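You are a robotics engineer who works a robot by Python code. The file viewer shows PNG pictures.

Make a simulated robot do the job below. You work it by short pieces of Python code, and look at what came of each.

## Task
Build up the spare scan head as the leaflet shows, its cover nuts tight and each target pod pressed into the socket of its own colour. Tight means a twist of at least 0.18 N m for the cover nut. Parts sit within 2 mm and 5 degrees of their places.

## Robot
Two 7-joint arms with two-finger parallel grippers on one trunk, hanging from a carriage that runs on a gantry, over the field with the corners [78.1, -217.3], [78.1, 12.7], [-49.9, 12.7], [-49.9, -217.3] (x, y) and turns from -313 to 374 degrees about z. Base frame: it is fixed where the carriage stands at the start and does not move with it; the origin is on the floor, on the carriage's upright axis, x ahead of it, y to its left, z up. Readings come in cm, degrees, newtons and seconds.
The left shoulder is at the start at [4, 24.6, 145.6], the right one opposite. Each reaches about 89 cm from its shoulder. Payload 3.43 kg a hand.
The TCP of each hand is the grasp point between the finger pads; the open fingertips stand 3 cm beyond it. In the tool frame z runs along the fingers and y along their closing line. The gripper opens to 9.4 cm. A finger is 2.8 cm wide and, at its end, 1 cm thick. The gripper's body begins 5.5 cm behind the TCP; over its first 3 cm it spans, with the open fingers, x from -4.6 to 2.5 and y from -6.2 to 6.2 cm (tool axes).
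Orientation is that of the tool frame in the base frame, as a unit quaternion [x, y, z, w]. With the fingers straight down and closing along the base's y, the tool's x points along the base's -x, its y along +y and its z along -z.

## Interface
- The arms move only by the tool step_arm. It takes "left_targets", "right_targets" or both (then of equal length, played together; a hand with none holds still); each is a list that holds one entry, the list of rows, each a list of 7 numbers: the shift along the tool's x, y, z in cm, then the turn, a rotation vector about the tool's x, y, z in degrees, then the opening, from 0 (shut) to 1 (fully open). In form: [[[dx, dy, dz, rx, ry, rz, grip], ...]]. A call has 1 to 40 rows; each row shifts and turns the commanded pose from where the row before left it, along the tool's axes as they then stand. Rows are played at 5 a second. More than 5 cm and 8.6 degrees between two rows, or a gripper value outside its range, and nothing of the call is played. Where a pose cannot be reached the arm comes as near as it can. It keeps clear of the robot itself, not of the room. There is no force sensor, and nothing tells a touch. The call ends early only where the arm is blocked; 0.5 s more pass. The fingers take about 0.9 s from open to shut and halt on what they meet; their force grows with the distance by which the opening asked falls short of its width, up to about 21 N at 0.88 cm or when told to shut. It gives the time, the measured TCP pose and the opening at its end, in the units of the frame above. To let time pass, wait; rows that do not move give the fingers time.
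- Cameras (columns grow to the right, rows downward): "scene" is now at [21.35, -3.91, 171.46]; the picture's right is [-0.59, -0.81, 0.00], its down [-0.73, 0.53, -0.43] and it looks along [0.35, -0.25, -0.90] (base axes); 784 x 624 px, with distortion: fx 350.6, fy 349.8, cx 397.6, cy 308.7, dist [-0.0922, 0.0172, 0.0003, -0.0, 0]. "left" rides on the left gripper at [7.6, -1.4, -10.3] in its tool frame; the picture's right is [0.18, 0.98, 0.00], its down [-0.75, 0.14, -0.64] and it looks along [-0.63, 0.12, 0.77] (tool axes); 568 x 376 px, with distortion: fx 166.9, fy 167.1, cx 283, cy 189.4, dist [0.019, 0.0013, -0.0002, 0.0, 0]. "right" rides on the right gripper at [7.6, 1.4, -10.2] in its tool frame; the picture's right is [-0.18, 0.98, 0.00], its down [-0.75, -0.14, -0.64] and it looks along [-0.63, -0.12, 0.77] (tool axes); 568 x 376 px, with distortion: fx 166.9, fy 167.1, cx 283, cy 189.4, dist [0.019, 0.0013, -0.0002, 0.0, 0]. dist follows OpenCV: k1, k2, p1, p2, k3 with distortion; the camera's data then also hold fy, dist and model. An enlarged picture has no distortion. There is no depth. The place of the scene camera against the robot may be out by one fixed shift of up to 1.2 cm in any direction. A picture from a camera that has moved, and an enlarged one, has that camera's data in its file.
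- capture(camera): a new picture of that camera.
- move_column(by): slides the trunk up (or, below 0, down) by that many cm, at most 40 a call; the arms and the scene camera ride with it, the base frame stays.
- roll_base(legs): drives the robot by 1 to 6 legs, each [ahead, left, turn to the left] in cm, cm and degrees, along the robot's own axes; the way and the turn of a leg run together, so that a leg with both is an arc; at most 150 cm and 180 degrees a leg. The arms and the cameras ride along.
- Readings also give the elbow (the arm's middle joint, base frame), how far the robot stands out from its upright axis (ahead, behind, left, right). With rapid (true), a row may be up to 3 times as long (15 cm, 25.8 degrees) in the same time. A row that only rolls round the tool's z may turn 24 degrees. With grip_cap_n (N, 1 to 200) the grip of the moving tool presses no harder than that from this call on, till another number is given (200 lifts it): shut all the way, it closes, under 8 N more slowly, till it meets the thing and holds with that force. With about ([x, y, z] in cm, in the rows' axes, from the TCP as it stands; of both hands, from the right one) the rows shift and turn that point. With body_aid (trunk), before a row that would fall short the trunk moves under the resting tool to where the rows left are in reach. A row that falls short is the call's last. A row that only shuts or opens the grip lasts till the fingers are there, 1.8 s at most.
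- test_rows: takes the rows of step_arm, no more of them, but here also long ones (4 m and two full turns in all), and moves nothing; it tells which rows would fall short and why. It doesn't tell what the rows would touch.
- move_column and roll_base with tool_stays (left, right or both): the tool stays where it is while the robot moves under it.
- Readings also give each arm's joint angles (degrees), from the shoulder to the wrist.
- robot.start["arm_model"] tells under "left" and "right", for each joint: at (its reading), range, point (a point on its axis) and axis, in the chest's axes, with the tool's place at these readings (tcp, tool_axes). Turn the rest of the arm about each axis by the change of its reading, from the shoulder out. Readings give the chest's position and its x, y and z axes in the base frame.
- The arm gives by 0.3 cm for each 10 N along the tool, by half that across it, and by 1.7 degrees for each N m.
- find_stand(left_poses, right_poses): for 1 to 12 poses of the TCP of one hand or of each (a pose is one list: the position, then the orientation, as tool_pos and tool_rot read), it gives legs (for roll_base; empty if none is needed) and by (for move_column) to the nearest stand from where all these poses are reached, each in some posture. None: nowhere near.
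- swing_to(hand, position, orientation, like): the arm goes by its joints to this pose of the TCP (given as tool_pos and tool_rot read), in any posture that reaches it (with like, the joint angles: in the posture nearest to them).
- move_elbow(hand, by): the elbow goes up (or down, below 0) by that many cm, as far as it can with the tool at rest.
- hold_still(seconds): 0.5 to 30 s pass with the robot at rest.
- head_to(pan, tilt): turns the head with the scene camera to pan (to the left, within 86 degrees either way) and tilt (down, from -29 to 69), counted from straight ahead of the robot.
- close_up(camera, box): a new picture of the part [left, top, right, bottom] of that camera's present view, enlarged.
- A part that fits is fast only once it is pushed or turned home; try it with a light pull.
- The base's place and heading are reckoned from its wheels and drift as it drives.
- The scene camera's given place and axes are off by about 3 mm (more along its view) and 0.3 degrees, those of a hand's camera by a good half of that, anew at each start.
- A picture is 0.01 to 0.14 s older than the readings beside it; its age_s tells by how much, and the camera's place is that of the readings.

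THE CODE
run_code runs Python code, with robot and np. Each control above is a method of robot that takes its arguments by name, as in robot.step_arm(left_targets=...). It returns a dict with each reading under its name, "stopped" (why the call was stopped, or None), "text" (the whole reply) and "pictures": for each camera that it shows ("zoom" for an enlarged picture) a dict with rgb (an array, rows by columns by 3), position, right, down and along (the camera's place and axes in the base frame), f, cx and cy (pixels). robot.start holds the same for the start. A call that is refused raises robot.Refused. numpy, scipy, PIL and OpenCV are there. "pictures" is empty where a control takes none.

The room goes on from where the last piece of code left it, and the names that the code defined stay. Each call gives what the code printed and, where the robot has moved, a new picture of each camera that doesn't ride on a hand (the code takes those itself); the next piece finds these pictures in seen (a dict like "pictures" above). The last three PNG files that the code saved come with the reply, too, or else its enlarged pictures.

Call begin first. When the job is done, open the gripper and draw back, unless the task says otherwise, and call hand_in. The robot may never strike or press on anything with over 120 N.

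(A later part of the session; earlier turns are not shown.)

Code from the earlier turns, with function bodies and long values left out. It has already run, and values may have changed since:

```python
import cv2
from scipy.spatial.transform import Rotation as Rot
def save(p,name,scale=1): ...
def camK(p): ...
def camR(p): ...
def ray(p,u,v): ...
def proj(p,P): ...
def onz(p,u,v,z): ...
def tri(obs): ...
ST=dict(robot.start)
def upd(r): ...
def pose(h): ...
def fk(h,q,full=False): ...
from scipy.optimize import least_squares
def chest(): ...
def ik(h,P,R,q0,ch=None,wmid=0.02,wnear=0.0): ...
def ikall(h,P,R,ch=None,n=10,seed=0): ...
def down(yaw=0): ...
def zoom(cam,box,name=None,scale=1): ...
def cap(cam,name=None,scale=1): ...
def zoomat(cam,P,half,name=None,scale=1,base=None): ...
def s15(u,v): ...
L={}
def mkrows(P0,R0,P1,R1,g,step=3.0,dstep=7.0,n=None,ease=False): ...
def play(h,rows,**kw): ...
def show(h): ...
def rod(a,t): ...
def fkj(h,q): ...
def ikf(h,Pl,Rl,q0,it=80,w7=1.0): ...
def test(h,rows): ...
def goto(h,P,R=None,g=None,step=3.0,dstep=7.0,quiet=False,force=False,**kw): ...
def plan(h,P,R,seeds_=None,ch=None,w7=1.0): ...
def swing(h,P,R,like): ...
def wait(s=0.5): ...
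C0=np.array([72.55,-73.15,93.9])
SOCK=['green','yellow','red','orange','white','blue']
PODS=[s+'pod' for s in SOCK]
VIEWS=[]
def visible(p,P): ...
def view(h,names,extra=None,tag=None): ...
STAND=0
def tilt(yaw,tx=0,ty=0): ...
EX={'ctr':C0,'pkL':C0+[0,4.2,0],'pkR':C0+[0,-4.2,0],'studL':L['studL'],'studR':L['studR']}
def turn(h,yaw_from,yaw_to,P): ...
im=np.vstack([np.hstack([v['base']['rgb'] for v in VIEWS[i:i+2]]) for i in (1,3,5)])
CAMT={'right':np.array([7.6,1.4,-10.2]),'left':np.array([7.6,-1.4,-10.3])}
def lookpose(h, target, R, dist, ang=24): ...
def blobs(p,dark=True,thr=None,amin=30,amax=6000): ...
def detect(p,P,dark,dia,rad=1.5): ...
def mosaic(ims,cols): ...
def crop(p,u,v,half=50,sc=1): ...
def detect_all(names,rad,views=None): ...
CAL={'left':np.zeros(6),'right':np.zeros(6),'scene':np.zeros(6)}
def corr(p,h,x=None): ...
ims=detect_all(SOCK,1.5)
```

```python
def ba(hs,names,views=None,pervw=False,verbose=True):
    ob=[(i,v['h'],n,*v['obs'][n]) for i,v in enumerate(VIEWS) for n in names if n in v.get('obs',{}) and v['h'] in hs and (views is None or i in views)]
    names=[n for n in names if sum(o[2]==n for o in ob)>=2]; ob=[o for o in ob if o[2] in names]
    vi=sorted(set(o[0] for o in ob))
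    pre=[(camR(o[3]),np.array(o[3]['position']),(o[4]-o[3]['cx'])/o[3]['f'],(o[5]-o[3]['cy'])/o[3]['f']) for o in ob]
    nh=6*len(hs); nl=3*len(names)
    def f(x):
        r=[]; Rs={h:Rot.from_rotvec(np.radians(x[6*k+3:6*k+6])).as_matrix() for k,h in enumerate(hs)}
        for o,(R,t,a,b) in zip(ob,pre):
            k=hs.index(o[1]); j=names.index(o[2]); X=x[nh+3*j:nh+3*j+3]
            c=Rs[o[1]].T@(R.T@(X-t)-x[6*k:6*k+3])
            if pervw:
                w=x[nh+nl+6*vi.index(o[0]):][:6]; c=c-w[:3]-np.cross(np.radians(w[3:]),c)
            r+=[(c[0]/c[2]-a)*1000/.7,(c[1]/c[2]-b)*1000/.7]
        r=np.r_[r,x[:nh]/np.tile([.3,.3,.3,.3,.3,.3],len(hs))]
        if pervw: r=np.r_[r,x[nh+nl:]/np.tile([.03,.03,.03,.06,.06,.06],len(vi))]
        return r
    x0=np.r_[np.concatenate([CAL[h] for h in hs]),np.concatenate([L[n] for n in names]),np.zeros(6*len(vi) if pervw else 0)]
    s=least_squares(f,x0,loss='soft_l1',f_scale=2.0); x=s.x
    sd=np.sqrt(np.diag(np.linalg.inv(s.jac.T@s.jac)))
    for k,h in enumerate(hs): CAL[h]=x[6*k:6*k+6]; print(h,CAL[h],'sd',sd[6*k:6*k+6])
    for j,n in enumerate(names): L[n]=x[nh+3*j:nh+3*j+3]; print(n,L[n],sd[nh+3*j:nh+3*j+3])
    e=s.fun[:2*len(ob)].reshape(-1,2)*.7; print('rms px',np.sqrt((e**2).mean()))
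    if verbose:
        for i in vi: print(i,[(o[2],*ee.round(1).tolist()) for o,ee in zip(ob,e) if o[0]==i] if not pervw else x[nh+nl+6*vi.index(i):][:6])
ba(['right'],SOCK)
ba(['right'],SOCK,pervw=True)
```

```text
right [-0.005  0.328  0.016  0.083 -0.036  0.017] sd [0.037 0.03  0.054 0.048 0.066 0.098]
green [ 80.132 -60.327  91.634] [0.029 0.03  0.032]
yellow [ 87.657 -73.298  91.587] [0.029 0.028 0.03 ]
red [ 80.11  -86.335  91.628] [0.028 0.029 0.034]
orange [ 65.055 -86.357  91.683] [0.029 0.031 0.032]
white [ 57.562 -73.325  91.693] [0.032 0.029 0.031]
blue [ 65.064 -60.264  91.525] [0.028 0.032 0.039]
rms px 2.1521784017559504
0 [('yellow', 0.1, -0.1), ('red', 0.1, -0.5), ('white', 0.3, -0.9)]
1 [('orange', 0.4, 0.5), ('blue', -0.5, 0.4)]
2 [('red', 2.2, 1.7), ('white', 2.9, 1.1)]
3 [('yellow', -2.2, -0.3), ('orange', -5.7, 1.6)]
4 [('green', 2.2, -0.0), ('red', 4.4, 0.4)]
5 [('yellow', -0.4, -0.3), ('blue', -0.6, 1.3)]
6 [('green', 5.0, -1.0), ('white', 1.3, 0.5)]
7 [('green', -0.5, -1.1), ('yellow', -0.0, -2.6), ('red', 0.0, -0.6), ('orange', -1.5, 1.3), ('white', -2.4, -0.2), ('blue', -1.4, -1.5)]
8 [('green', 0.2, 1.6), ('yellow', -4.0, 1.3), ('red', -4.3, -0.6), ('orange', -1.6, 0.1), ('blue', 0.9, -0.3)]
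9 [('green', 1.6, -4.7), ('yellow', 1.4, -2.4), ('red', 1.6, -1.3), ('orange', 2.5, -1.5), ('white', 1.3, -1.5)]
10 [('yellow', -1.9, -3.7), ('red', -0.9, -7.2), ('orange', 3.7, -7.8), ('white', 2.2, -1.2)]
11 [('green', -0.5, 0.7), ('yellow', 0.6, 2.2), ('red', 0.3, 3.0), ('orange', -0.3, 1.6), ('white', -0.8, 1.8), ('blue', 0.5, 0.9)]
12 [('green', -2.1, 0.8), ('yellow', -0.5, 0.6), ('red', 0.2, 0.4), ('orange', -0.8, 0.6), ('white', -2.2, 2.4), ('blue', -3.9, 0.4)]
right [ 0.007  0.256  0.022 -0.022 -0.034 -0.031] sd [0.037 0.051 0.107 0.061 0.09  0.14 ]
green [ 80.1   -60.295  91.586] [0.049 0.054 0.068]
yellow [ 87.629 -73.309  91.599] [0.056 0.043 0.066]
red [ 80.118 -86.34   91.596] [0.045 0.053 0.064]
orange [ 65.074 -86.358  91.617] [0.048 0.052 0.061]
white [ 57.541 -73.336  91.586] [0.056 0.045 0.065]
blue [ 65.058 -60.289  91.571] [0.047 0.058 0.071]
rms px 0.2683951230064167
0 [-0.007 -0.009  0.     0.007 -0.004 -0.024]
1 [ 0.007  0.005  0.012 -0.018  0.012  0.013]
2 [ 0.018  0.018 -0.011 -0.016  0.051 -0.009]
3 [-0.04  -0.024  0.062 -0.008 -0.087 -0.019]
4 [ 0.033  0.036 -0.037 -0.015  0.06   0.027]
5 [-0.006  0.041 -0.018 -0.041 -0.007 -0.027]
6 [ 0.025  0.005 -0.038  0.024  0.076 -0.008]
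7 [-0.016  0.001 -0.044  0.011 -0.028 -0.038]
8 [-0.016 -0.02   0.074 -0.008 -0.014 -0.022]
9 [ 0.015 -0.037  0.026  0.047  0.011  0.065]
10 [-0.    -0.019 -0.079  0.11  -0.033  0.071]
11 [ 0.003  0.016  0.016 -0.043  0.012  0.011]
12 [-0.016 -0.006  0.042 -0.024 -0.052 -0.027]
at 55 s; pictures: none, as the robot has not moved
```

```python
from scipy.ndimage import map_coordinates
def pnp(p,obs,sp=0.05,sr=0.1):
    # p: corrected cam; obs list (X, zoompic,u,v); returns 6-vector correction with a prior
    R=camR(p); t=np.array(p['position'])
    X=np.array([o[0] for o in obs]); ab=np.array([[(o[2]-o[1]['cx'])/o[1]['f'],(o[3]-o[1]['cy'])/o[1]['f']] for o in obs])
    def f(x):
        c=((X-t)@R-x[:3])@Rot.from_rotvec(np.radians(x[3:])).as_matrix()
        return np.r_[((c[:,:2]/c[:,2:]-ab)*1000/.5).ravel(),x[:3]/sp,x[3:]/sr]
    return least_squares(f,np.zeros(6),loss='soft_l1',f_scale=2).x
def regview(vw,sp=0.05,sr=0.1):
    ob=[(L[n],*o) for n,o in vw.get('obs',{}).items()]
    vw['dx']=pnp(corr(vw['base'],vw['h']),ob,sp,sr) if ob else np.zeros(6)
def vc(vw,p): return corr(corr(p,vw['h']),None,vw.get('dx',np.zeros(6)))
for vw in VIEWS: regview(vw)
def pj(p,X):
    if '_R' not in p or p.get('_k') is not p['right']: p['_R']=camR(p); p['_k']=p['right']
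    c=(X-p['position'])@p['_R']; return c[:,:2]/c[:,2:]*p['f']+[p['cx'],p['cy']]
def seg(a,b,n=12,m=0.08):
    a=np.array(a,float);b=np.array(b,float); s=np.linspace(m,1-m,n)[:,None]; d=(b-a)/np.linalg.norm(b-a)
    return a+(b-a)*s,np.tile(d,(n,1))
def frame(ax):
    ax=np.array(ax,float);ax=ax/np.linalg.norm(ax); e1=np.cross([0,1,0] if abs(ax[1])<.9 else [1,0,0],ax);e1/=np.linalg.norm(e1); return e1,np.cross(ax,e1),ax
def circ(c,ax,r,n=36,p=None,side=0,span=80):
    e1,e2,ax=frame(ax); c=np.array(c,float)
    if side:
        v=(p['position']-c)*side; a0=np.arctan2(v@e2,v@e1); t=a0+np.radians(np.linspace(-span,span,n))
    else: t=np.arange(n)*2*np.pi/n
    t=t[:,None]
    return c+r*(np.cos(t)*e1+np.sin(t)*e2),-np.sin(t)*e1+np.cos(t)*e2
def sil(c,ax,r,h0,h1,p,n=8):
    ax=np.array(ax,float);ax=ax/np.linalg.norm(ax); v=p['position']-c; v=v-ax*(v@ax); D=np.linalg.norm(v); v=v/D; w=np.cross(ax,v); k=min(r/D,.99); out=[]
    for s in(1,-1):
        o=c+r*(k*v+s*np.sqrt(1-k*k)*w); out.append(seg(o+ax*h0,o+ax*h1,n,0))
    return out
def cat(cs): return np.vstack([c[0] for c in cs]),np.vstack([c[1] for c in cs])
def prep(p,gamma=0.6):
    if '_im' not in p: p['_im']=cv2.GaussianBlur((p['rgb'].astype(np.float32)/255)**gamma*255,(0,0),0.8)
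    return p['_im']
def fingermask(p):
    if '_fm' not in p:
        a=cv2.GaussianBlur(p['rgb'].astype(np.float32),(0,0),1.5); r,g,b=a[...,0],a[...,1],a[...,2]
        p['_fm']=cv2.dilate(((b>g*1.12+2)&(r>g*1.02)&(r>b*.6)&(r<b*1.05)).astype(np.uint8),np.ones((7,7)))
    return p['_fm']
def findedges(p,X,T,rad,gmin=1.5,ridge=False,usemask=True):
    im=prep(p); uv=pj(p,X); t=pj(p,X+T*0.01)-uv; t/=np.linalg.norm(t,axis=1)[:,None]+1e-12; nrm=np.c_[-t[:,1],t[:,0]]
    s=np.arange(-rad-1,rad+1.01,0.5); H,W=im.shape[:2]
    pr=0
    for k in(-1.5,0,1.5):
        xy=uv[:,None,:]+nrm[:,None,:]*s[None,:,None]+t[:,None,:]*k
        pr=pr+np.stack([map_coordinates(im[...,c],[xy[...,1],xy[...,0]],order=1,mode='nearest') for c in range(3)],-1)/3
    g=np.linalg.norm(pr[:,2:]-pr[:,:-2],axis=2)/np.sqrt(3); ss=s[1:-1]
    j=np.argmax(g*np.exp(-(ss/rad)**2*0.7),1); j=np.clip(j,1,len(ss)-2); i=np.arange(len(X))
    for _ in range(3): j=np.clip(j+(g[i,j+1]>g[i,j]).astype(int)-(g[i,j-1]>g[i,j]).astype(int),1,len(ss)-2)
    a,b,c=g[i,j-1],g[i,j],g[i,j+1]; off=ss[j]+0.5*np.clip(0.5*(a-c)/(a-2*b+c-1e-9),-1,1)
    ok=(b>gmin)&(b>=a)&(b>=c)&(uv[:,0]>4)&(uv[:,0]<W-5)&(uv[:,1]>4)&(uv[:,1]<H-5)
    if usemask: ok&=fingermask(p)[np.clip(uv[:,1].astype(int),0,H-1),np.clip(uv[:,0].astype(int),0,W-1)]==0
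    return uv+nrm*off[:,None],nrm,ok
def efit(model,x0,pics,rads=(8,5,3,2),sig=None,gmin=1.5,usemask=True,verbose=True,xp=None):
    x=np.array(x0,float); sig=np.ones(len(x))*10 if sig is None else np.array(sig,float); xp=x.copy() if xp is None else np.array(xp,float)
    for rad in rads:
        E=[findedges(p,*model(x,p),rad,gmin,usemask=usemask) for p in pics]
        def f(y): return np.concatenate([(((pj(p,model(y,p)[0])-e[0])*e[1]).sum(1))[e[2]] for p,e in zip(pics,E)]+[(y-xp)/sig])
        s=least_squares(f,x,loss='cauchy',f_scale=max(0.6,rad/4),x_scale=np.minimum(sig,1)); x=s.x
    r=s.fun[:-len(x)]
    sd=np.sqrt(np.diag(np.linalg.pinv(s.jac.T@s.jac)))
    if verbose: print('fit',x,'\n  sd',sd,'n',len(r),'inl',round((np.abs(r)<1).mean(),2),'med',round(np.median(np.abs(r)),2))
    return x
def overlay(p,X,sc=1.0,col=(255,0,255),im=None):
    if im is None: im=cv2.resize(np.ascontiguousarray(p['rgb']),None,fx=sc,fy=sc,interpolation=cv2.INTER_CUBIC)
    for u,v in pj(p,np.atleast_2d(X)):
        if abs(u)<1e4 and abs(v)<1e4: cv2.circle(im,(int(((u+.5)*sc-.5)*8),int(((v+.5)*sc-.5)*8)),8,col,-1,cv2.LINE_AA,3)
    return im
def bright(im,g=0.6): return ((im/255.)**g*255).astype(np.uint8)
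def axof(az,tl): az=np.radians(az);tl=np.radians(tl); return np.array([np.sin(tl)*np.cos(az),np.sin(tl)*np.sin(az),np.cos(tl)])
AZ={'yellow':0,'green':60,'blue':120,'white':180,'orange':240,'red':300}
SAX={}
ims=[]
for n in SOCK:
    pics=[vc(v,v['z'][n]) for v in VIEWS if n in v['obs']]
    def m(x,p):
        ax=axof(x[0],x[1]); c=L[n]-ax*x[3]
        return cat([circ(c,ax,x[2],30,p,-1,85)]+sil(c,ax,x[2],-2.0,-0.3,p,10))
    x=efit(m,[AZ[n],30,1.5,0.0],pics,rads=(14,10,6,3,2),sig=[20,20,1,.2]); SAX[n]=x
    for p in pics[-2:]: ims.append(overlay(p,m(x,p)[0]))
save(mosaic(ims,3),'a.png',0.8)
```

```text
fit [60.071 31.017  1.379  0.04 ] 
  sd [0.27  0.407 0.003 0.01 ] n 341 inl 0.91 med 0.36
fit [ 0.464 30.709  1.395  0.043] 
  sd [0.205 0.277 0.003 0.007] n 449 inl 0.99 med 0.27
code20:34: RuntimeWarning: invalid value encountered in sqrt
  o=c+r*(k*v+s*np.sqrt(1-k*k)*w); out.append(seg(o+ax*h0,o+ax*h1,n,0))
fit [299.971  30.368   1.388   0.038] 
  sd [0.179 0.231 0.002 0.006] n 434 inl 1.0 med 0.16
fit [240.153  30.617   1.39    0.036] 
  sd [0.24  0.317 0.003 0.008] n 338 inl 0.96 med 0.33
fit [180.07   30.502   1.4     0.036] 
  sd [0.203 0.234 0.002 0.006] n 378 inl 1.0 med 0.2
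fit [119.597  30.114   1.388   0.045] 
  sd [0.28  0.407 0.003 0.01 ] n 300 inl 0.8 med 0.38
at 55 s; pictures: a.png
```

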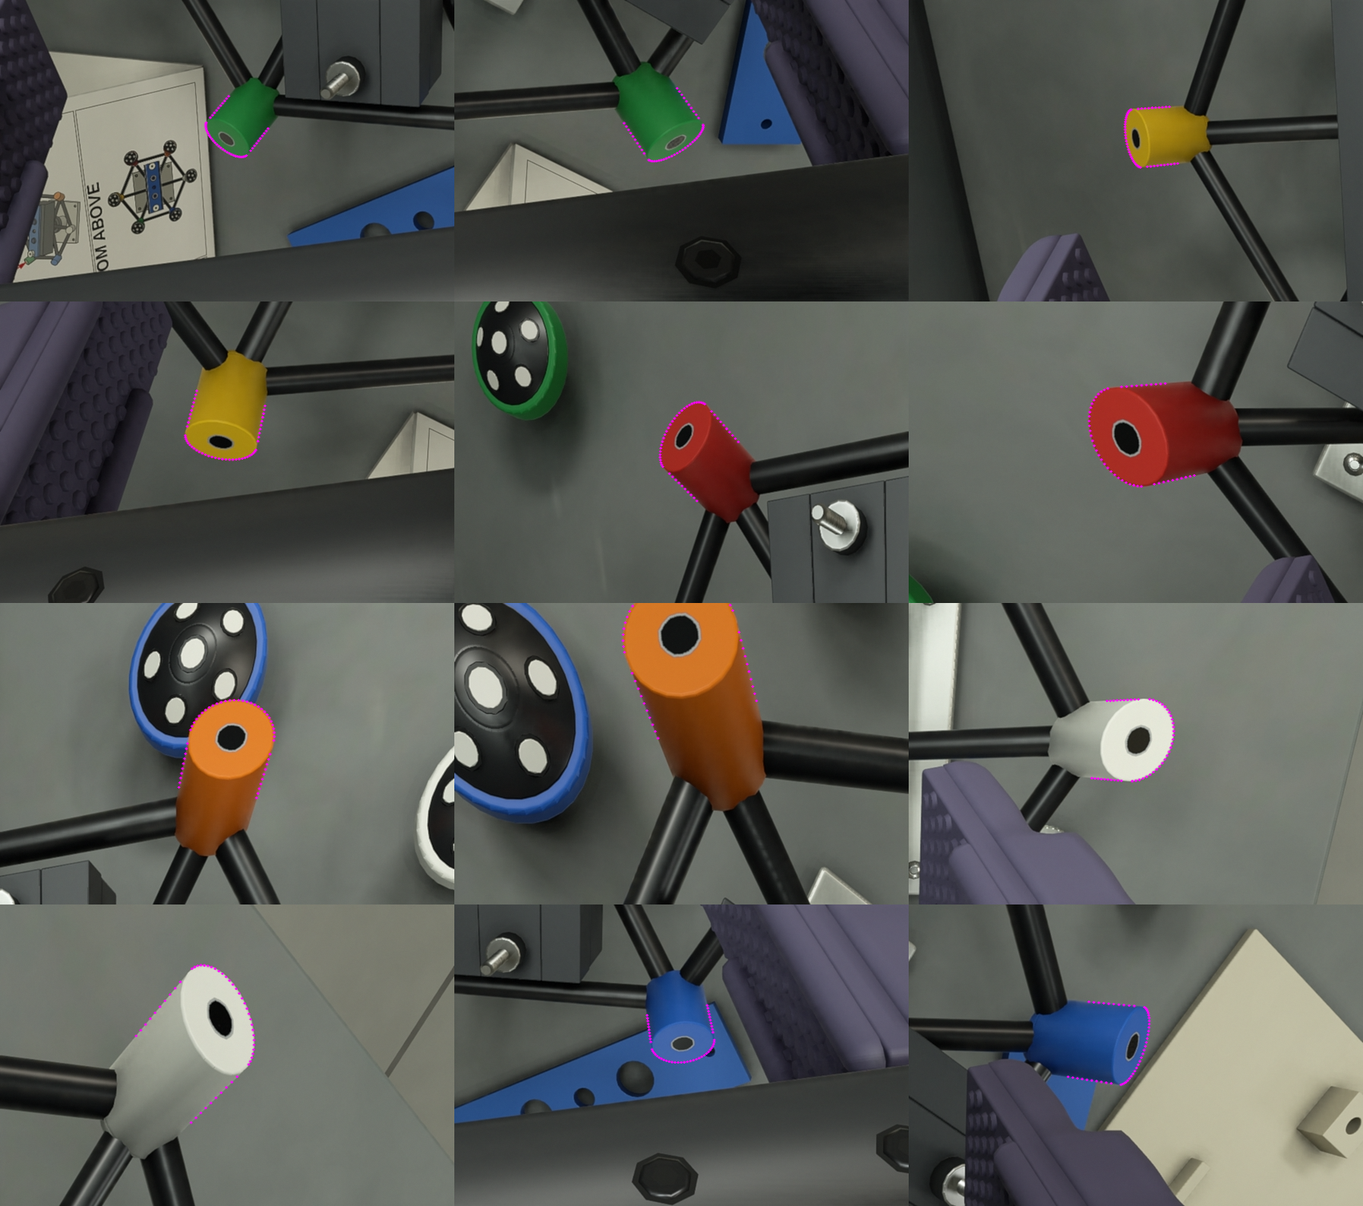

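```python
import warnings; warnings.filterwarnings('ignore')
def ortho(p,c,hx,hy,ppc=40,R=None):
    # view from above: picture up = +x, right = -y
    xs=np.linspace(hx,-hx,int(2*hx*ppc)+1); ys=np.linspace(hy,-hy,int(2*hy*ppc)+1)
    Y,X=np.meshgrid(ys,xs); Q=np.c_[X.ravel(),Y.ravel(),np.zeros(X.size)]
    if R is not None: Q=R.apply(Q)
    uv=pj(p,Q+c).astype(np.float32)
    return cv2.remap(np.ascontiguousarray(p['rgb']),uv[:,0].reshape(X.shape),uv[:,1].reshape(X.shape),cv2.INTER_CUBIC)
def grid(im,ppc,step=1.0,col=(0,255,255)):
    im=im.copy(); H,W=im.shape[:2]; cy,cx=(H-1)/2,(W-1)/2
    for i in np.arange(-30,31)*step:
        for j in np.arange(-30,31)*step:
            u,v=int(round(cx+i*ppc)),int(round(cy+j*ppc))
            if 0<=u<W and 0<=v<H: cv2.circle(im,(u,v),1,(255,0,0) if i==0 and j==0 else col,-1)
    return im
C0=np.array([72.587,-73.32,93.6])
save(mosaic([grid(bright(ortho(vc(v,v['z']['ctr']),C0,3.5,7,40)),40) for v in VIEWS[1:9]],2),'a.png')
```

```text
at 55 s; pictures: a.png
```

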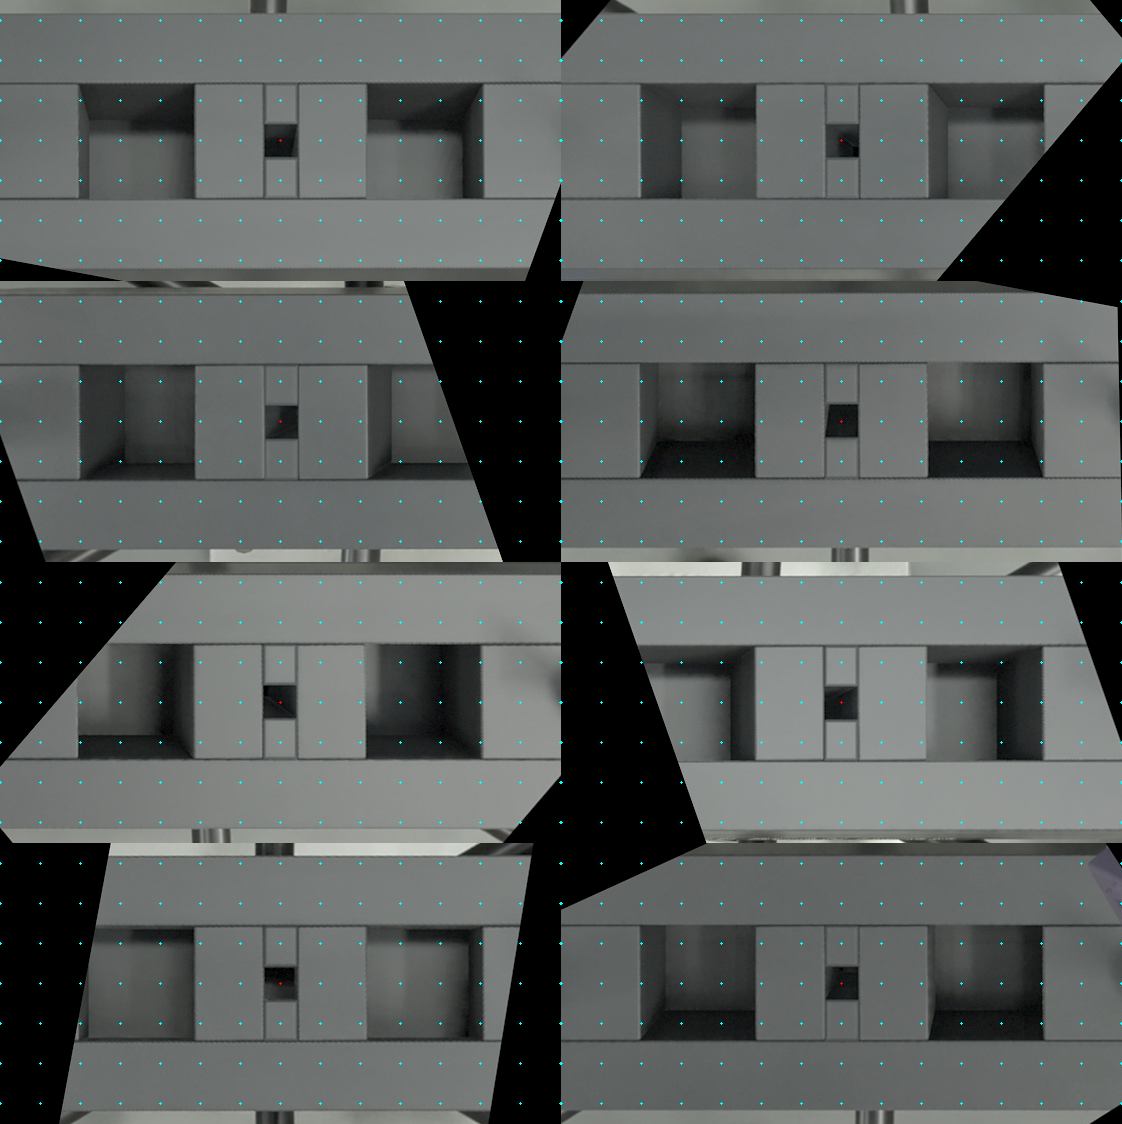

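```python
def rect(c,yaw,hx,hy,n=10,m=0.12):
    R=Rot.from_euler('z',yaw,degrees=True); k=[c+R.apply([sx*hx,sy*hy,0]) for sx,sy in((1,1),(-1,1),(-1,-1),(1,-1))]
    return [seg(k[i],k[(i+1)%4],n,m) for i in range(4)]
def mbody(x,p):
    c=x[:3]; ey=Rot.from_euler('z',x[3],degrees=True).apply([0,1,0])
    return cat(rect(c,x[3],x[4],x[4],4,.25)+rect(c+ey*x[5],x[3],x[6],x[6])+rect(c-ey*x[5],x[3],x[6],x[6])+rect(c,x[3],x[7],x[8],16))
pics=[vc(v,v['z'][k]) for v in VIEWS for k in('ctr','pkL','pkR') if k in v['z']]
XB=efit(mbody,[*C0,0,.42,3.6,1.44,3.17,9.75],pics,rads=(5,3,2))
ims=[overlay(p,mbody(XB,p)[0]) for p in pics[3:5]]
ST_={}
for n,sg in(('studL',1),('studR',-1)):
    pics=[vc(v,v['z'][n]) for i,v in enumerate(VIEWS) if n in v['z'] and proj(v['base'],L[n])[1]<125]
    def ms(x,p): return cat([circ([x[0],x[1],x[2]],[0,0,1],x[3],30,p,1,100),circ([x[0],x[1],x[4]],[0,0,1],x[5],8,p,-1,70)]+sil(np.array([x[0],x[1],x[4]]),[0,0,1],x[6],-1.2,-.2,p,6))
    x=efit(ms,[C0[0],C0[1]+sg*8.4,94.6,.78,96.6,.25,.3],pics,rads=(10,6,4,2)); ST_[n]=x
    ims+=[overlay(p,ms(x,p)[0]) for p in pics[1:3]]
save(mosaic(ims,2),'a.png')
```

```text
fit [ 72.584 -73.325  93.556   0.059   0.422   3.604   1.455   3.187   9.807] 
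  sd [0.001 0.001 0.002 0.015 0.002 0.001 0.001 0.002 0.003] n 3828 inl 0.91 med 0.32
fit [ 72.581 -64.908  94.526   0.787  96.771   0.195   0.297] 
  sd [0.003 0.003 0.019 0.003 0.037 0.011 0.004] n 190 inl 0.99 med 0.24
fit [ 72.578 -81.73   94.527   0.774  96.834   0.19    0.296] 
  sd [0.003 0.002 0.017 0.004 0.031 0.009 0.003] n 336 inl 0.81 med 0.35
at 55 s; pictures: a.png
```

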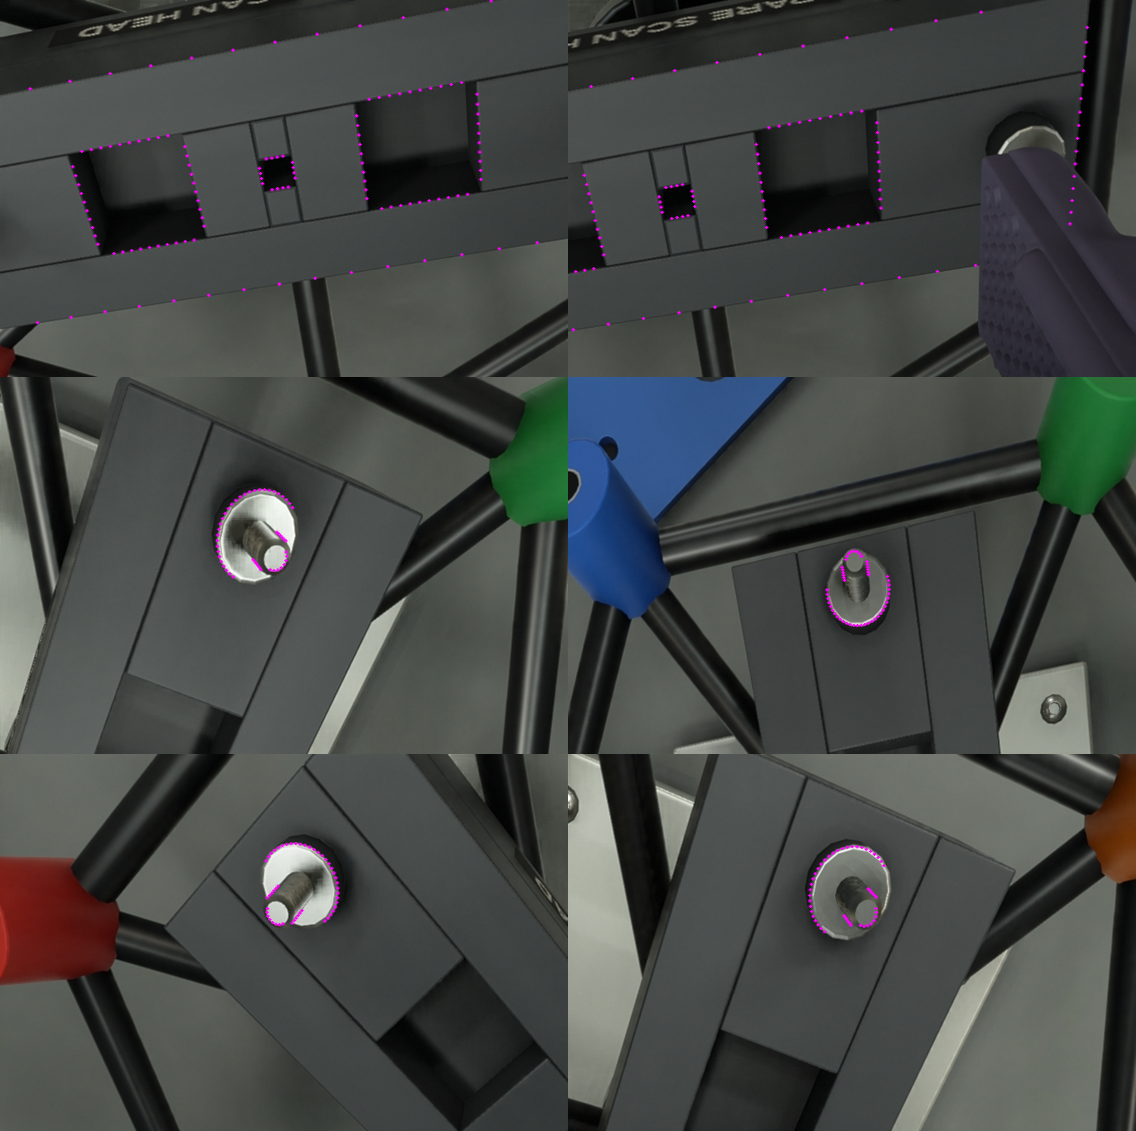

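```python
C0=XB[:3].copy(); L['studL']=np.array([72.58,-64.91,96.8]); L['studR']=np.array([72.585,-81.73,96.8])
EX={'ctr':C0,'pkL':C0+[0,3.6,0],'pkR':C0+[0,-3.6,0]}
goto('right',[74,-85,113],down(45))
goto('right',[68,-112,113],down(45))
print(plan('left',[72,-50,116],down(-45)))
swing('left',[72,-50,116],down(-45),[84,40,-116,104,-62,-11,107])
nR=len(VIEWS)
for yw in (-20,-80,-140,-200,-260,-300):
    R=down(yw); P=lookpose('left',C0,R,29,18); print(P)
    try:
        goto('left',P,R,dstep=8.4); wait()
        d=view('left',SOCK,EX); print(yw,list(d['z']))
    except RuntimeError as e: print(yw,e)
ims=detect_all(SOCK,1.5,range(nR,len(VIEWS))); save(mosaic(ims,11),'a.png')
```

```text
err [-0.26  0.15  0.05] [ 0.361  0.026 -0.333] q [83.0, 25.0, -116.9, 102.5, -61.6, -12.2, 121.1] w 9.4
err [ 0.26 -0.04 -0.28] [-0.124 -0.3    0.178] q [86.6, 69.4, -124.3, 112.1, -54.9, -14.6, 83.2] w 9.4
[(array([  87.,   46., -117.,  114.,  -63.,  -14.,  111.]), 21, array([ 63., -26., 156.])), (array([  -5.,    8.,  -11.,  118.,   18., -112.,  -51.]), 3, array([ 38., -44., 125.]))]
left [ 71.95 -50.22 116.02] rot vs down [ -0.235   0.    -45.028] w 9.39 q [81.3, 47.3, -110.6, 113.1, -66.9, -15.6, 108.5] t 63.2
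[ 71.783 -71.544 110.836]
err [ 0.117  0.274 -0.156] [ 0.565 -0.1   -0.169] q [71.0, 11.3, -105.6, 91.1, -71.4, -19.0, 149.2] w 9.39
-20 ['green', 'yellow', 'red', 'orange', 'blue', 'ctr', 'pkL', 'pkR']
[ 73.726 -71.741 110.836]
err [-0.116  0.031  0.114] [-0.06  -0.249  0.227] q [78.4, 8.1, -115.0, 89.4, -63.2, -11.4, 91.5] w 9.39
-80 ['green', 'yellow', 'red', 'orange', 'white', 'ctr', 'pkL', 'pkR']
[ 74.527 -73.523 110.836]
err [-0.037 -0.027 -0.006] [ 0.215  0.078 -0.122] q [85.2, 0.4, -125.8, 86.6, -54.0, -2.7, 36.7] w 9.39
-140 ['yellow', 'red', 'orange', 'white', 'blue', 'ctr', 'pkL', 'pkR']
[ 73.385 -75.107 110.836]
err [ 0.005  0.057 -0.076] [0.246 0.073 0.077] q [84.7, -1.5, -125.1, 86.5, -55.1, -3.3, -21.0] w 9.39
-200 ['green', 'red', 'orange', 'white', 'blue', 'ctr', 'pkL', 'pkR']
[ 71.442 -74.909 110.836]
err [-0.032  0.119 -0.116] [-0.176  0.147 -0.183] q [86.3, -1.7, -127.0, 91.1, -53.0, -4.3, -77.6] w 9.39
-260 ['green', 'yellow', 'orange', 'white', 'blue', 'ctr', 'pkL', 'pkR']
[ 70.691 -73.804 110.836]
err [ 0.059 -0.136  0.014] [-0.199 -0.115  0.158] q [87.6, -1.0, -128.3, 94.1, -51.8, -5.0, -115.6] w 9.39
-300 ['green', 'yellow', 'red', 'white', 'blue', 'ctr', 'pkL', 'pkR']
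at 78 s; pictures: scene, a.png
```

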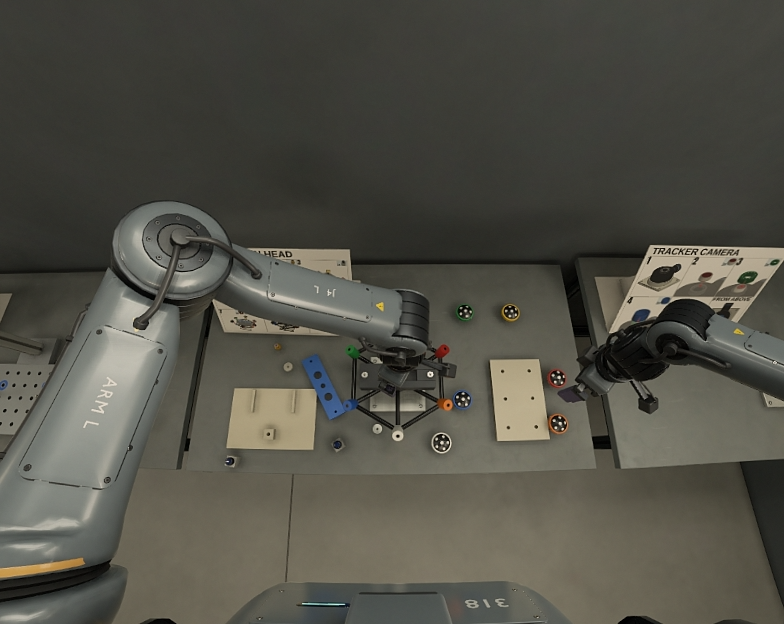

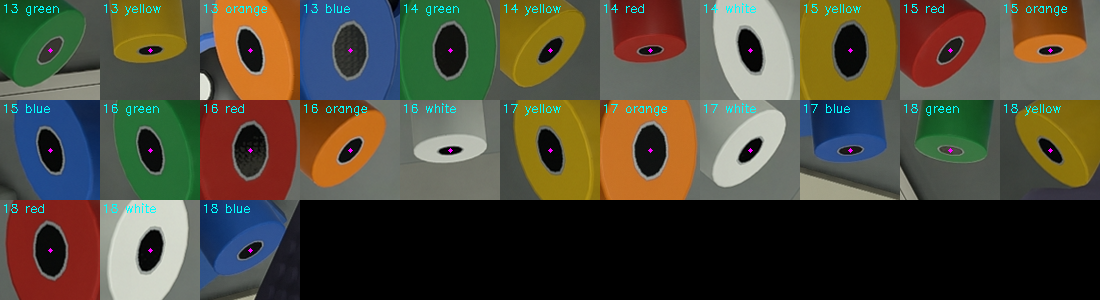

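```python
n1=len(VIEWS)
for yw,tx,ty,dist in [(-260,0,20,30),(-180,-15,10,30),(-90,0,-15,32),(-60,15,15,28)]:
    R=tilt(yw,tx,ty); P=lookpose('left',C0,R,dist,22); print(P)
    try:
        goto('left',P,R,dstep=8.4); wait()
        d=view('left',SOCK,EX); print(yw,list(d['z']))
    except RuntimeError as e: print(yw,e)
ims=detect_all(SOCK,1.5,range(n1,len(VIEWS))); save(mosaic(ims,11),'a.png')
CAL['left']=np.zeros(6); D=[]
for vw in VIEWS[nR:]:
    regview(vw,1,1); D.append(vw['dx']); print(vw['dx'],len(vw['obs']))
print(np.mean(D,0),np.std(D,0))
D=[]
for vw in VIEWS[:nR]:
    if len(vw['obs'])>3: print(pnp(corr(vw['base'],'right'),[(L[n],*o) for n,o in vw['obs'].items()],1,1))
```

```text
[ 70.759 -71.036 111.259]
err [-0.099 -0.124  0.141] [-0.005 -0.176 -0.251] q [80.5, 23.1, -122.4, 106.4, -36.0, -17.3, -96.1] w 9.39
-260 ['green', 'yellow', 'red', 'orange', 'white', 'blue', 'ctr', 'pkL', 'pkR']
[ 73.166 -70.144 111.206]
err [0.194 0.104 0.004] [-0.165 -0.12   0.509] q [68.9, 27.0, -106.2, 103.9, -49.2, -28.8, -24.4] w 9.39
-180 ['green', 'yellow', 'red', 'orange', 'white', 'blue', 'ctr', 'pkL', 'pkR']
[ 73.984 -64.074 111.13 ]
err [ 0.026 -0.066 -0.04 ] [ 0.459  0.07  -0.091] q [57.9, 34.8, -87.6, 99.0, -63.8, -20.2, 54.9] w 9.39
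-90 ['green', 'yellow', 'red', 'orange', 'white', 'blue', 'ctr', 'pkL', 'pkR']
[ 77.781 -71.515 108.566]
err [0.039 0.225 0.094] [-0.2    0.423  0.243] q [70.1, -7.3, -109.8, 42.8, -80.6, 12.2, 84.0] w 9.39
-60 ['green', 'yellow', 'red', 'orange', 'white', 'blue', 'ctr', 'pkL', 'pkR']
[-0.02  -0.048  0.031 -0.015 -0.103  0.043] 4
[-0.165 -0.082  0.256 -0.066  0.1    0.042] 4
[-0.066 -0.123  0.073 -0.205 -0.045 -0.01 ] 4
[-0.178 -0.038  0.053 -0.033  0.128  0.122] 4
[-0.045 -0.104 -0.006  0.019  0.047  0.088] 4
[-0.026 -0.021  0.056  0.072  0.074  0.095] 5
[-0.068 -0.097  0.032 -0.052  0.069  0.01 ] 4
[-0.181 -0.042  0.071 -0.064  0.041  0.076] 5
[-0.256 -0.151 -0.146 -0.148 -0.001  0.01 ] 4
[-0.101 -0.074  0.079  0.028 -0.031  0.015] 4
[-0.111 -0.078  0.05  -0.047  0.028  0.049] [0.076 0.039 0.093 0.078 0.068 0.042]
[ 0.008 -0.047 -0.08  -0.083 -0.067 -0.054]
[-0.066 -0.032  0.095 -0.005  0.066  0.018]
[-0.022 -0.031  0.051  0.082  0.061  0.109]
[-0.026 -0.016 -0.092  0.102 -0.013  0.123]
[-0.03   0.065  0.039  0.033  0.067  0.011]
[ 0.001 -0.019  0.043 -0.044 -0.08  -0.047]
at 88 s; pictures: scene, a.png
```

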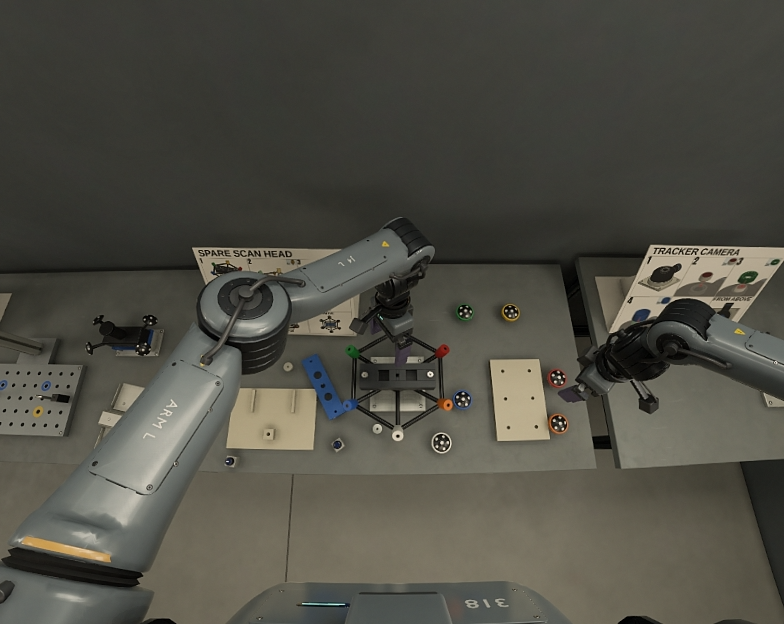

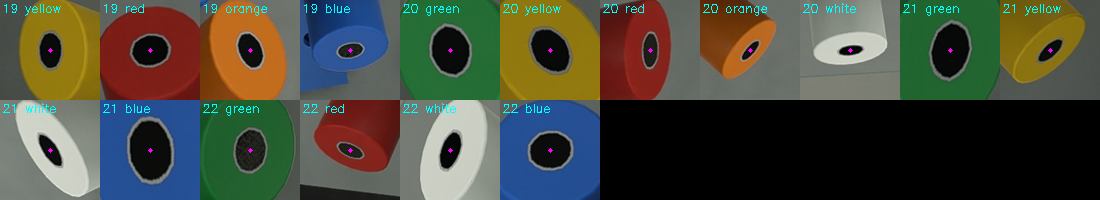

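```python
CAL['left']=np.mean([v['dx'] for v in VIEWS[nR:]],0)
for vw in VIEWS[nR:]: regview(vw)
TC={}
for h in('left','right'):
    vs=[v for v in VIEWS if v['h']==h]
    t=np.mean([v['tcp'][1].inv().apply(v['base']['position']-v['tcp'][0]) for v in vs],0)
    Rs=Rot.from_matrix([v['tcp'][1].as_matrix().T@camR(v['base']) for v in vs]); R=Rs.mean()
    print(h,t,R.as_matrix(),np.degrees((Rs*R.inv()).magnitude()).max())
    TC[h]=(t+R.apply(CAL[h][:3]), R*Rot.from_rotvec(np.radians(CAL[h][3:])))   # true camera in tool frame
    print(TC[h][0])
L.update(nut1=np.array([77.9,-40.6,81.3]),cam1=np.array([50.6,-27.5,83]),cam2=np.array([56,-57,83]),cover=np.array([70,-54,80.6]))
L['proj'][2]=82
goto('left',[72,-55,108],down(-45))
pv=[]
for yw,P in((0,[77,-38,96]),(-90,[80,-34,94])):
    goto('left',P,down(yw)); wait(); pv.append(view('left',['proj','nut1','cover']))
save(mosaic([v['z'][k]['rgb'] for v in pv for k in('proj','nut1')],2),'a.png')
save(mosaic([v['base']['rgb'] for v in pv],2),'b.png')
```

```text
left [  7.616  -1.45  -10.286] [[ 0.185 -0.754 -0.63 ]
 [ 0.983  0.141  0.119]
 [-0.    -0.641  0.767]] 0.24238261062329458
[  7.623  -1.564 -10.198]
right [  7.666   1.392 -10.239] [[-0.184 -0.753 -0.632]
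 [ 0.983 -0.141 -0.118]
 [-0.    -0.643  0.766]] 0.23154248443894604
[  7.458   1.361 -10.387]
err [-0.02 -0.03 -0.21] [ 0.124 -0.299 -0.028] q [71.1, 36.4, -111.2, 101.5, -60.6, -21.4, 107.7] w 9.39
err [-0.17 -0.08  0.17] [ 0.     0.    -0.229] q [57.1, 42.8, -107.4, 69.6, -44.5, -9.3, 116.6] w 9.39
err [ 0.4   0.06 -0.13] [ 0.081  0.081 -0.162] q [62.2, 34.2, -125.8, 53.7, -34.9, 6.9, 31.0] w 9.39
at 96 s; pictures: scene, a.png, b.png
```

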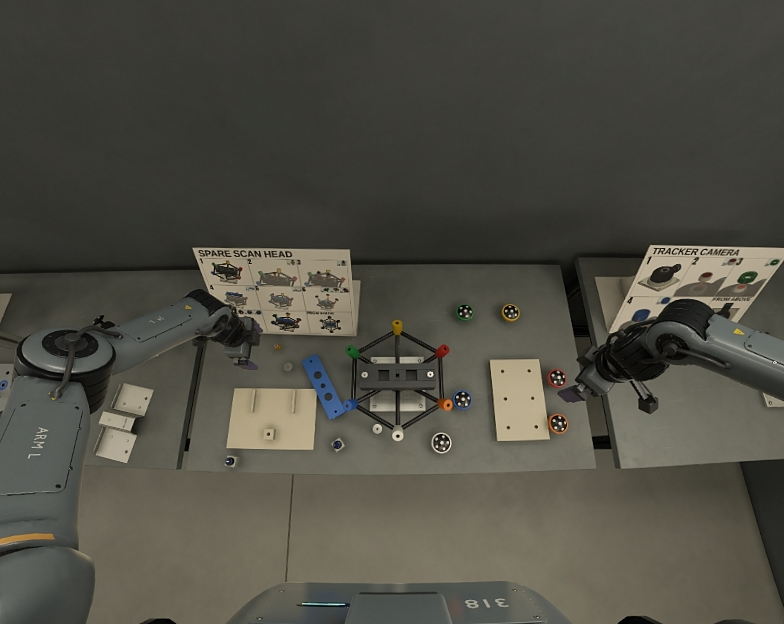

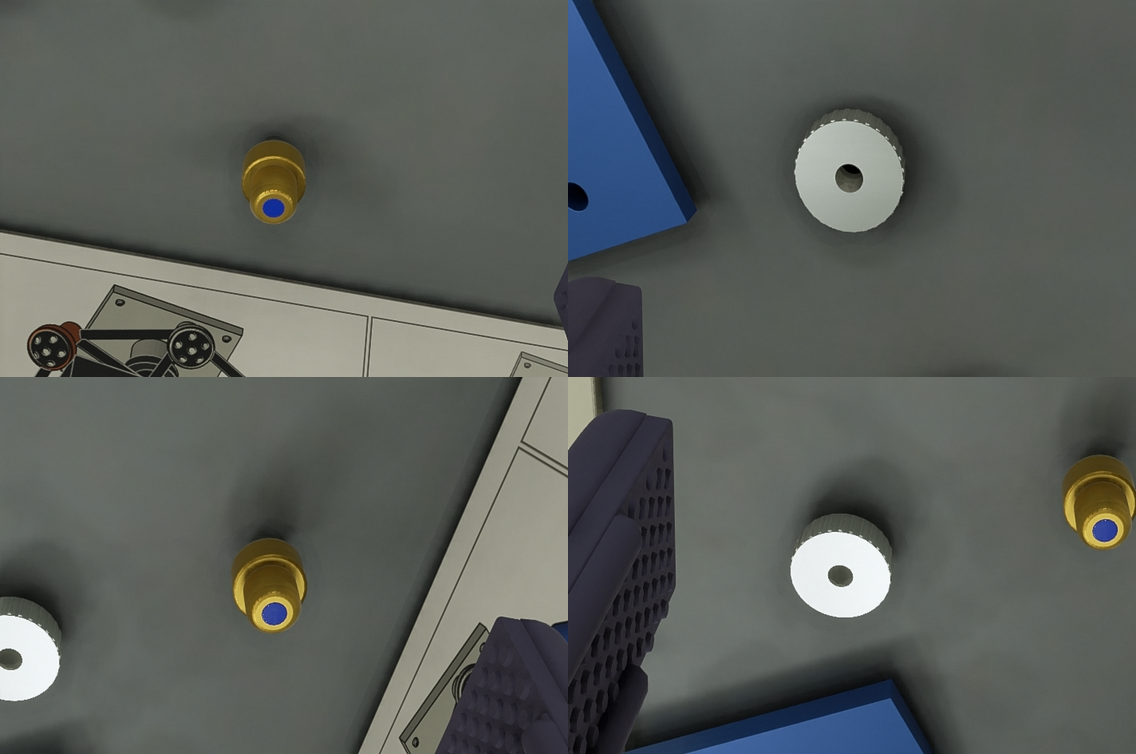

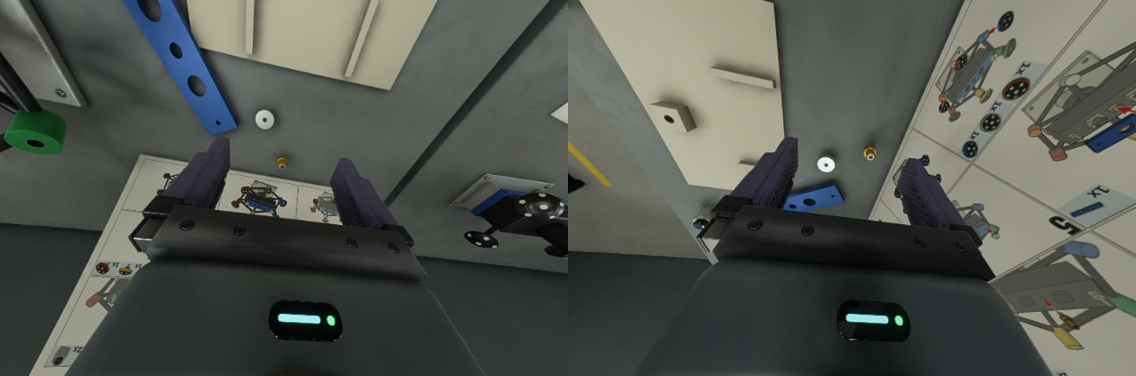

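```python
goto('left',[76,-36.7,103],down(0),quiet=True)
r=upd(robot.move_column(by=-9)); show('left'); show('right'); print(ST['chest position'])
goto('left',[76,-37.5,89.5],tilt(0,0,-35)); wait()
pv.append(view('left',['proj','nut1','cover']))
v=pv[-1]
save(mosaic([cv2.resize(v['z'][k]['rgb'][60:320,150:420],None,fx=2.5,fy=2.5,interpolation=cv2.INTER_CUBIC) for k in('proj','nut1')],2),'a.png')
```

```text
left [ 75.83 -36.65  94.13] rot vs down [-0.115 -0.229  0.115] w 9.39 q [59.2, 53.3, -99.2, 84.3, -53.7, -14.6, 117.9] t 100.4
right [  68.16 -112.15  103.79] rot vs down [-0.353 -0.118 45.178] w 9.4 q [84.2, 69.9, -121.3, 111.9, -55.9, -15.1, 82.7] t 100.4
[33.7, -73.09, 149.57]
err [ 0.06 -0.05 -0.02] [ 0.144  0.449 -0.075] q [43.6, 58.1, -107.4, 90.8, 6.8, -32.6, 95.5] w 9.39
at 102 s; pictures: scene, a.png
```

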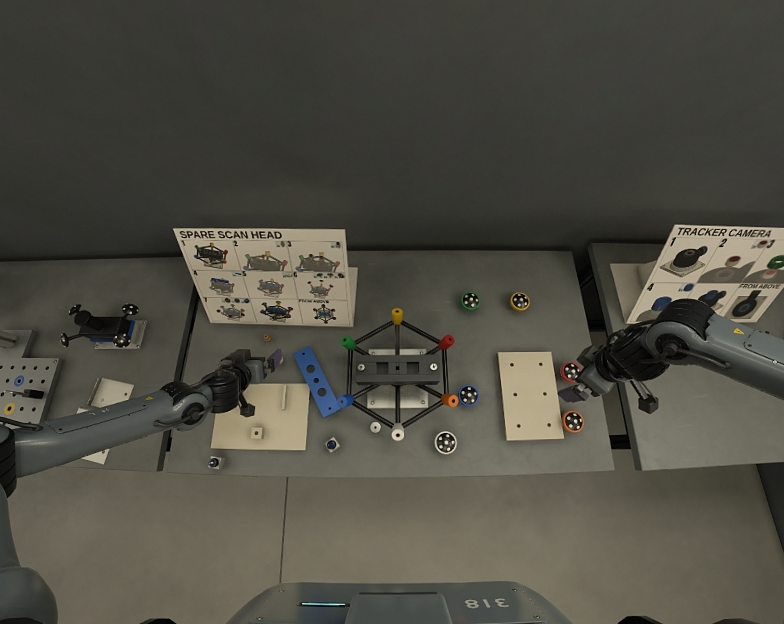

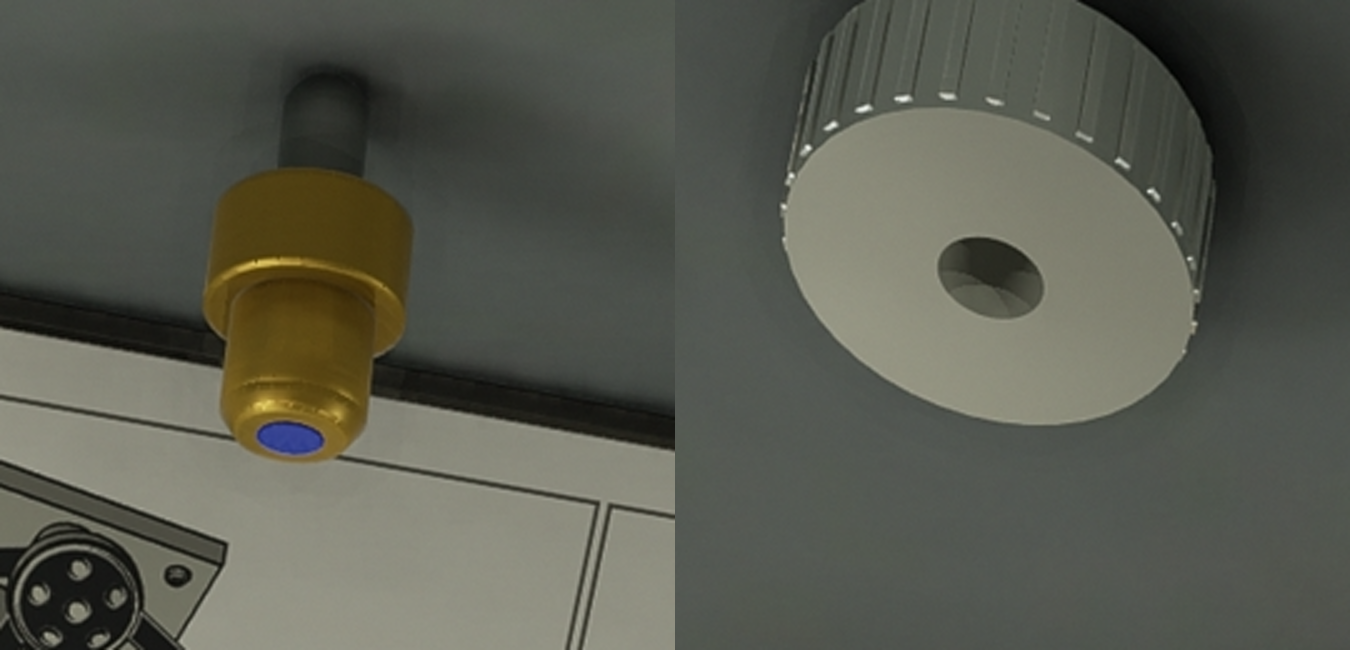

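```python
def bluedot(p,uv=None,rad=120):
    a=p['rgb'].astype(int); m=((a[...,2]>a[...,0]+45)&(a[...,2]>a[...,1]+45)).astype(np.uint8)
    n,lab,st,ce=cv2.connectedComponentsWithStats(m)
    uv=np.array([284,188]) if uv is None else uv
    k=min([i for i in range(1,n) if 60<st[i,4]<3000],key=lambda i:np.linalg.norm(ce[i]-uv)); return ce[k]
ob=[(vc(v,v['z']['proj']),*bluedot(v['z']['proj'])) for v in pv]
X,e=tri(ob); print(X,e); L['proj']=X
def sideview(p,c,hz,hw,ppc=100,ax=(0,0,1)):
    ax=np.array(ax,float); v=p['position']-c; v=v-ax*(v@ax); v/=np.linalg.norm(v)
    R=Rot.from_matrix(np.array([ax,np.cross(v,ax),v]).T)
    return ortho(p,np.array(c,float),hz,hw,ppc,R)
p=vc(pv[-1],pv[-1]['z']['proj'])
im1=grid(bright(sideview(p,np.r_[X[:2],82],3,2,130)),130,.5)
print('elev',np.degrees(np.arctan2(p['position'][2]-82,np.linalg.norm(p['position'][:2]-X[:2]))))
pics=[vc(v,v['z']['nut1']) for v in pv]
def mnut(x,p): return cat([circ(x[:3],[0,0,1],x[3],40),circ(x[:3],[0,0,1],x[4],16)])
Xn,e=tri([(pics[0],281,178),(pics[1],272,199),(pics[2],150+316/2.5,60+278/2.5)]); print(Xn,e)
xn=efit(mnut,[*Xn,1.3,.3],pics,rads=(6,4,3))
L['nut1']=xn[:3]
im2=grid(bright(sideview(pics[2],np.r_[xn[:2],81],3,2,130)),130,.5)
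print('elev',np.degrees(np.arctan2(p['position'][2]-81,np.linalg.norm(p['position'][:2]-xn[:2]))))
save(np.hstack([im1,im2]),'a.png')
```

```text
[ 83.64  -37.147  83.47 ] [0.069, 0.059, 0.073]
elev 29.966723410711552
[ 77.567 -40.809  81.398] [0.086, 0.072, 0.078]
fit [ 77.549 -40.813  81.312   1.328   0.343] 
  sd [0.014 0.004 0.013 0.004 0.005] n 120 inl 0.59 med 0.49
elev 42.10835157303082
at 102 s; pictures: a.png
```

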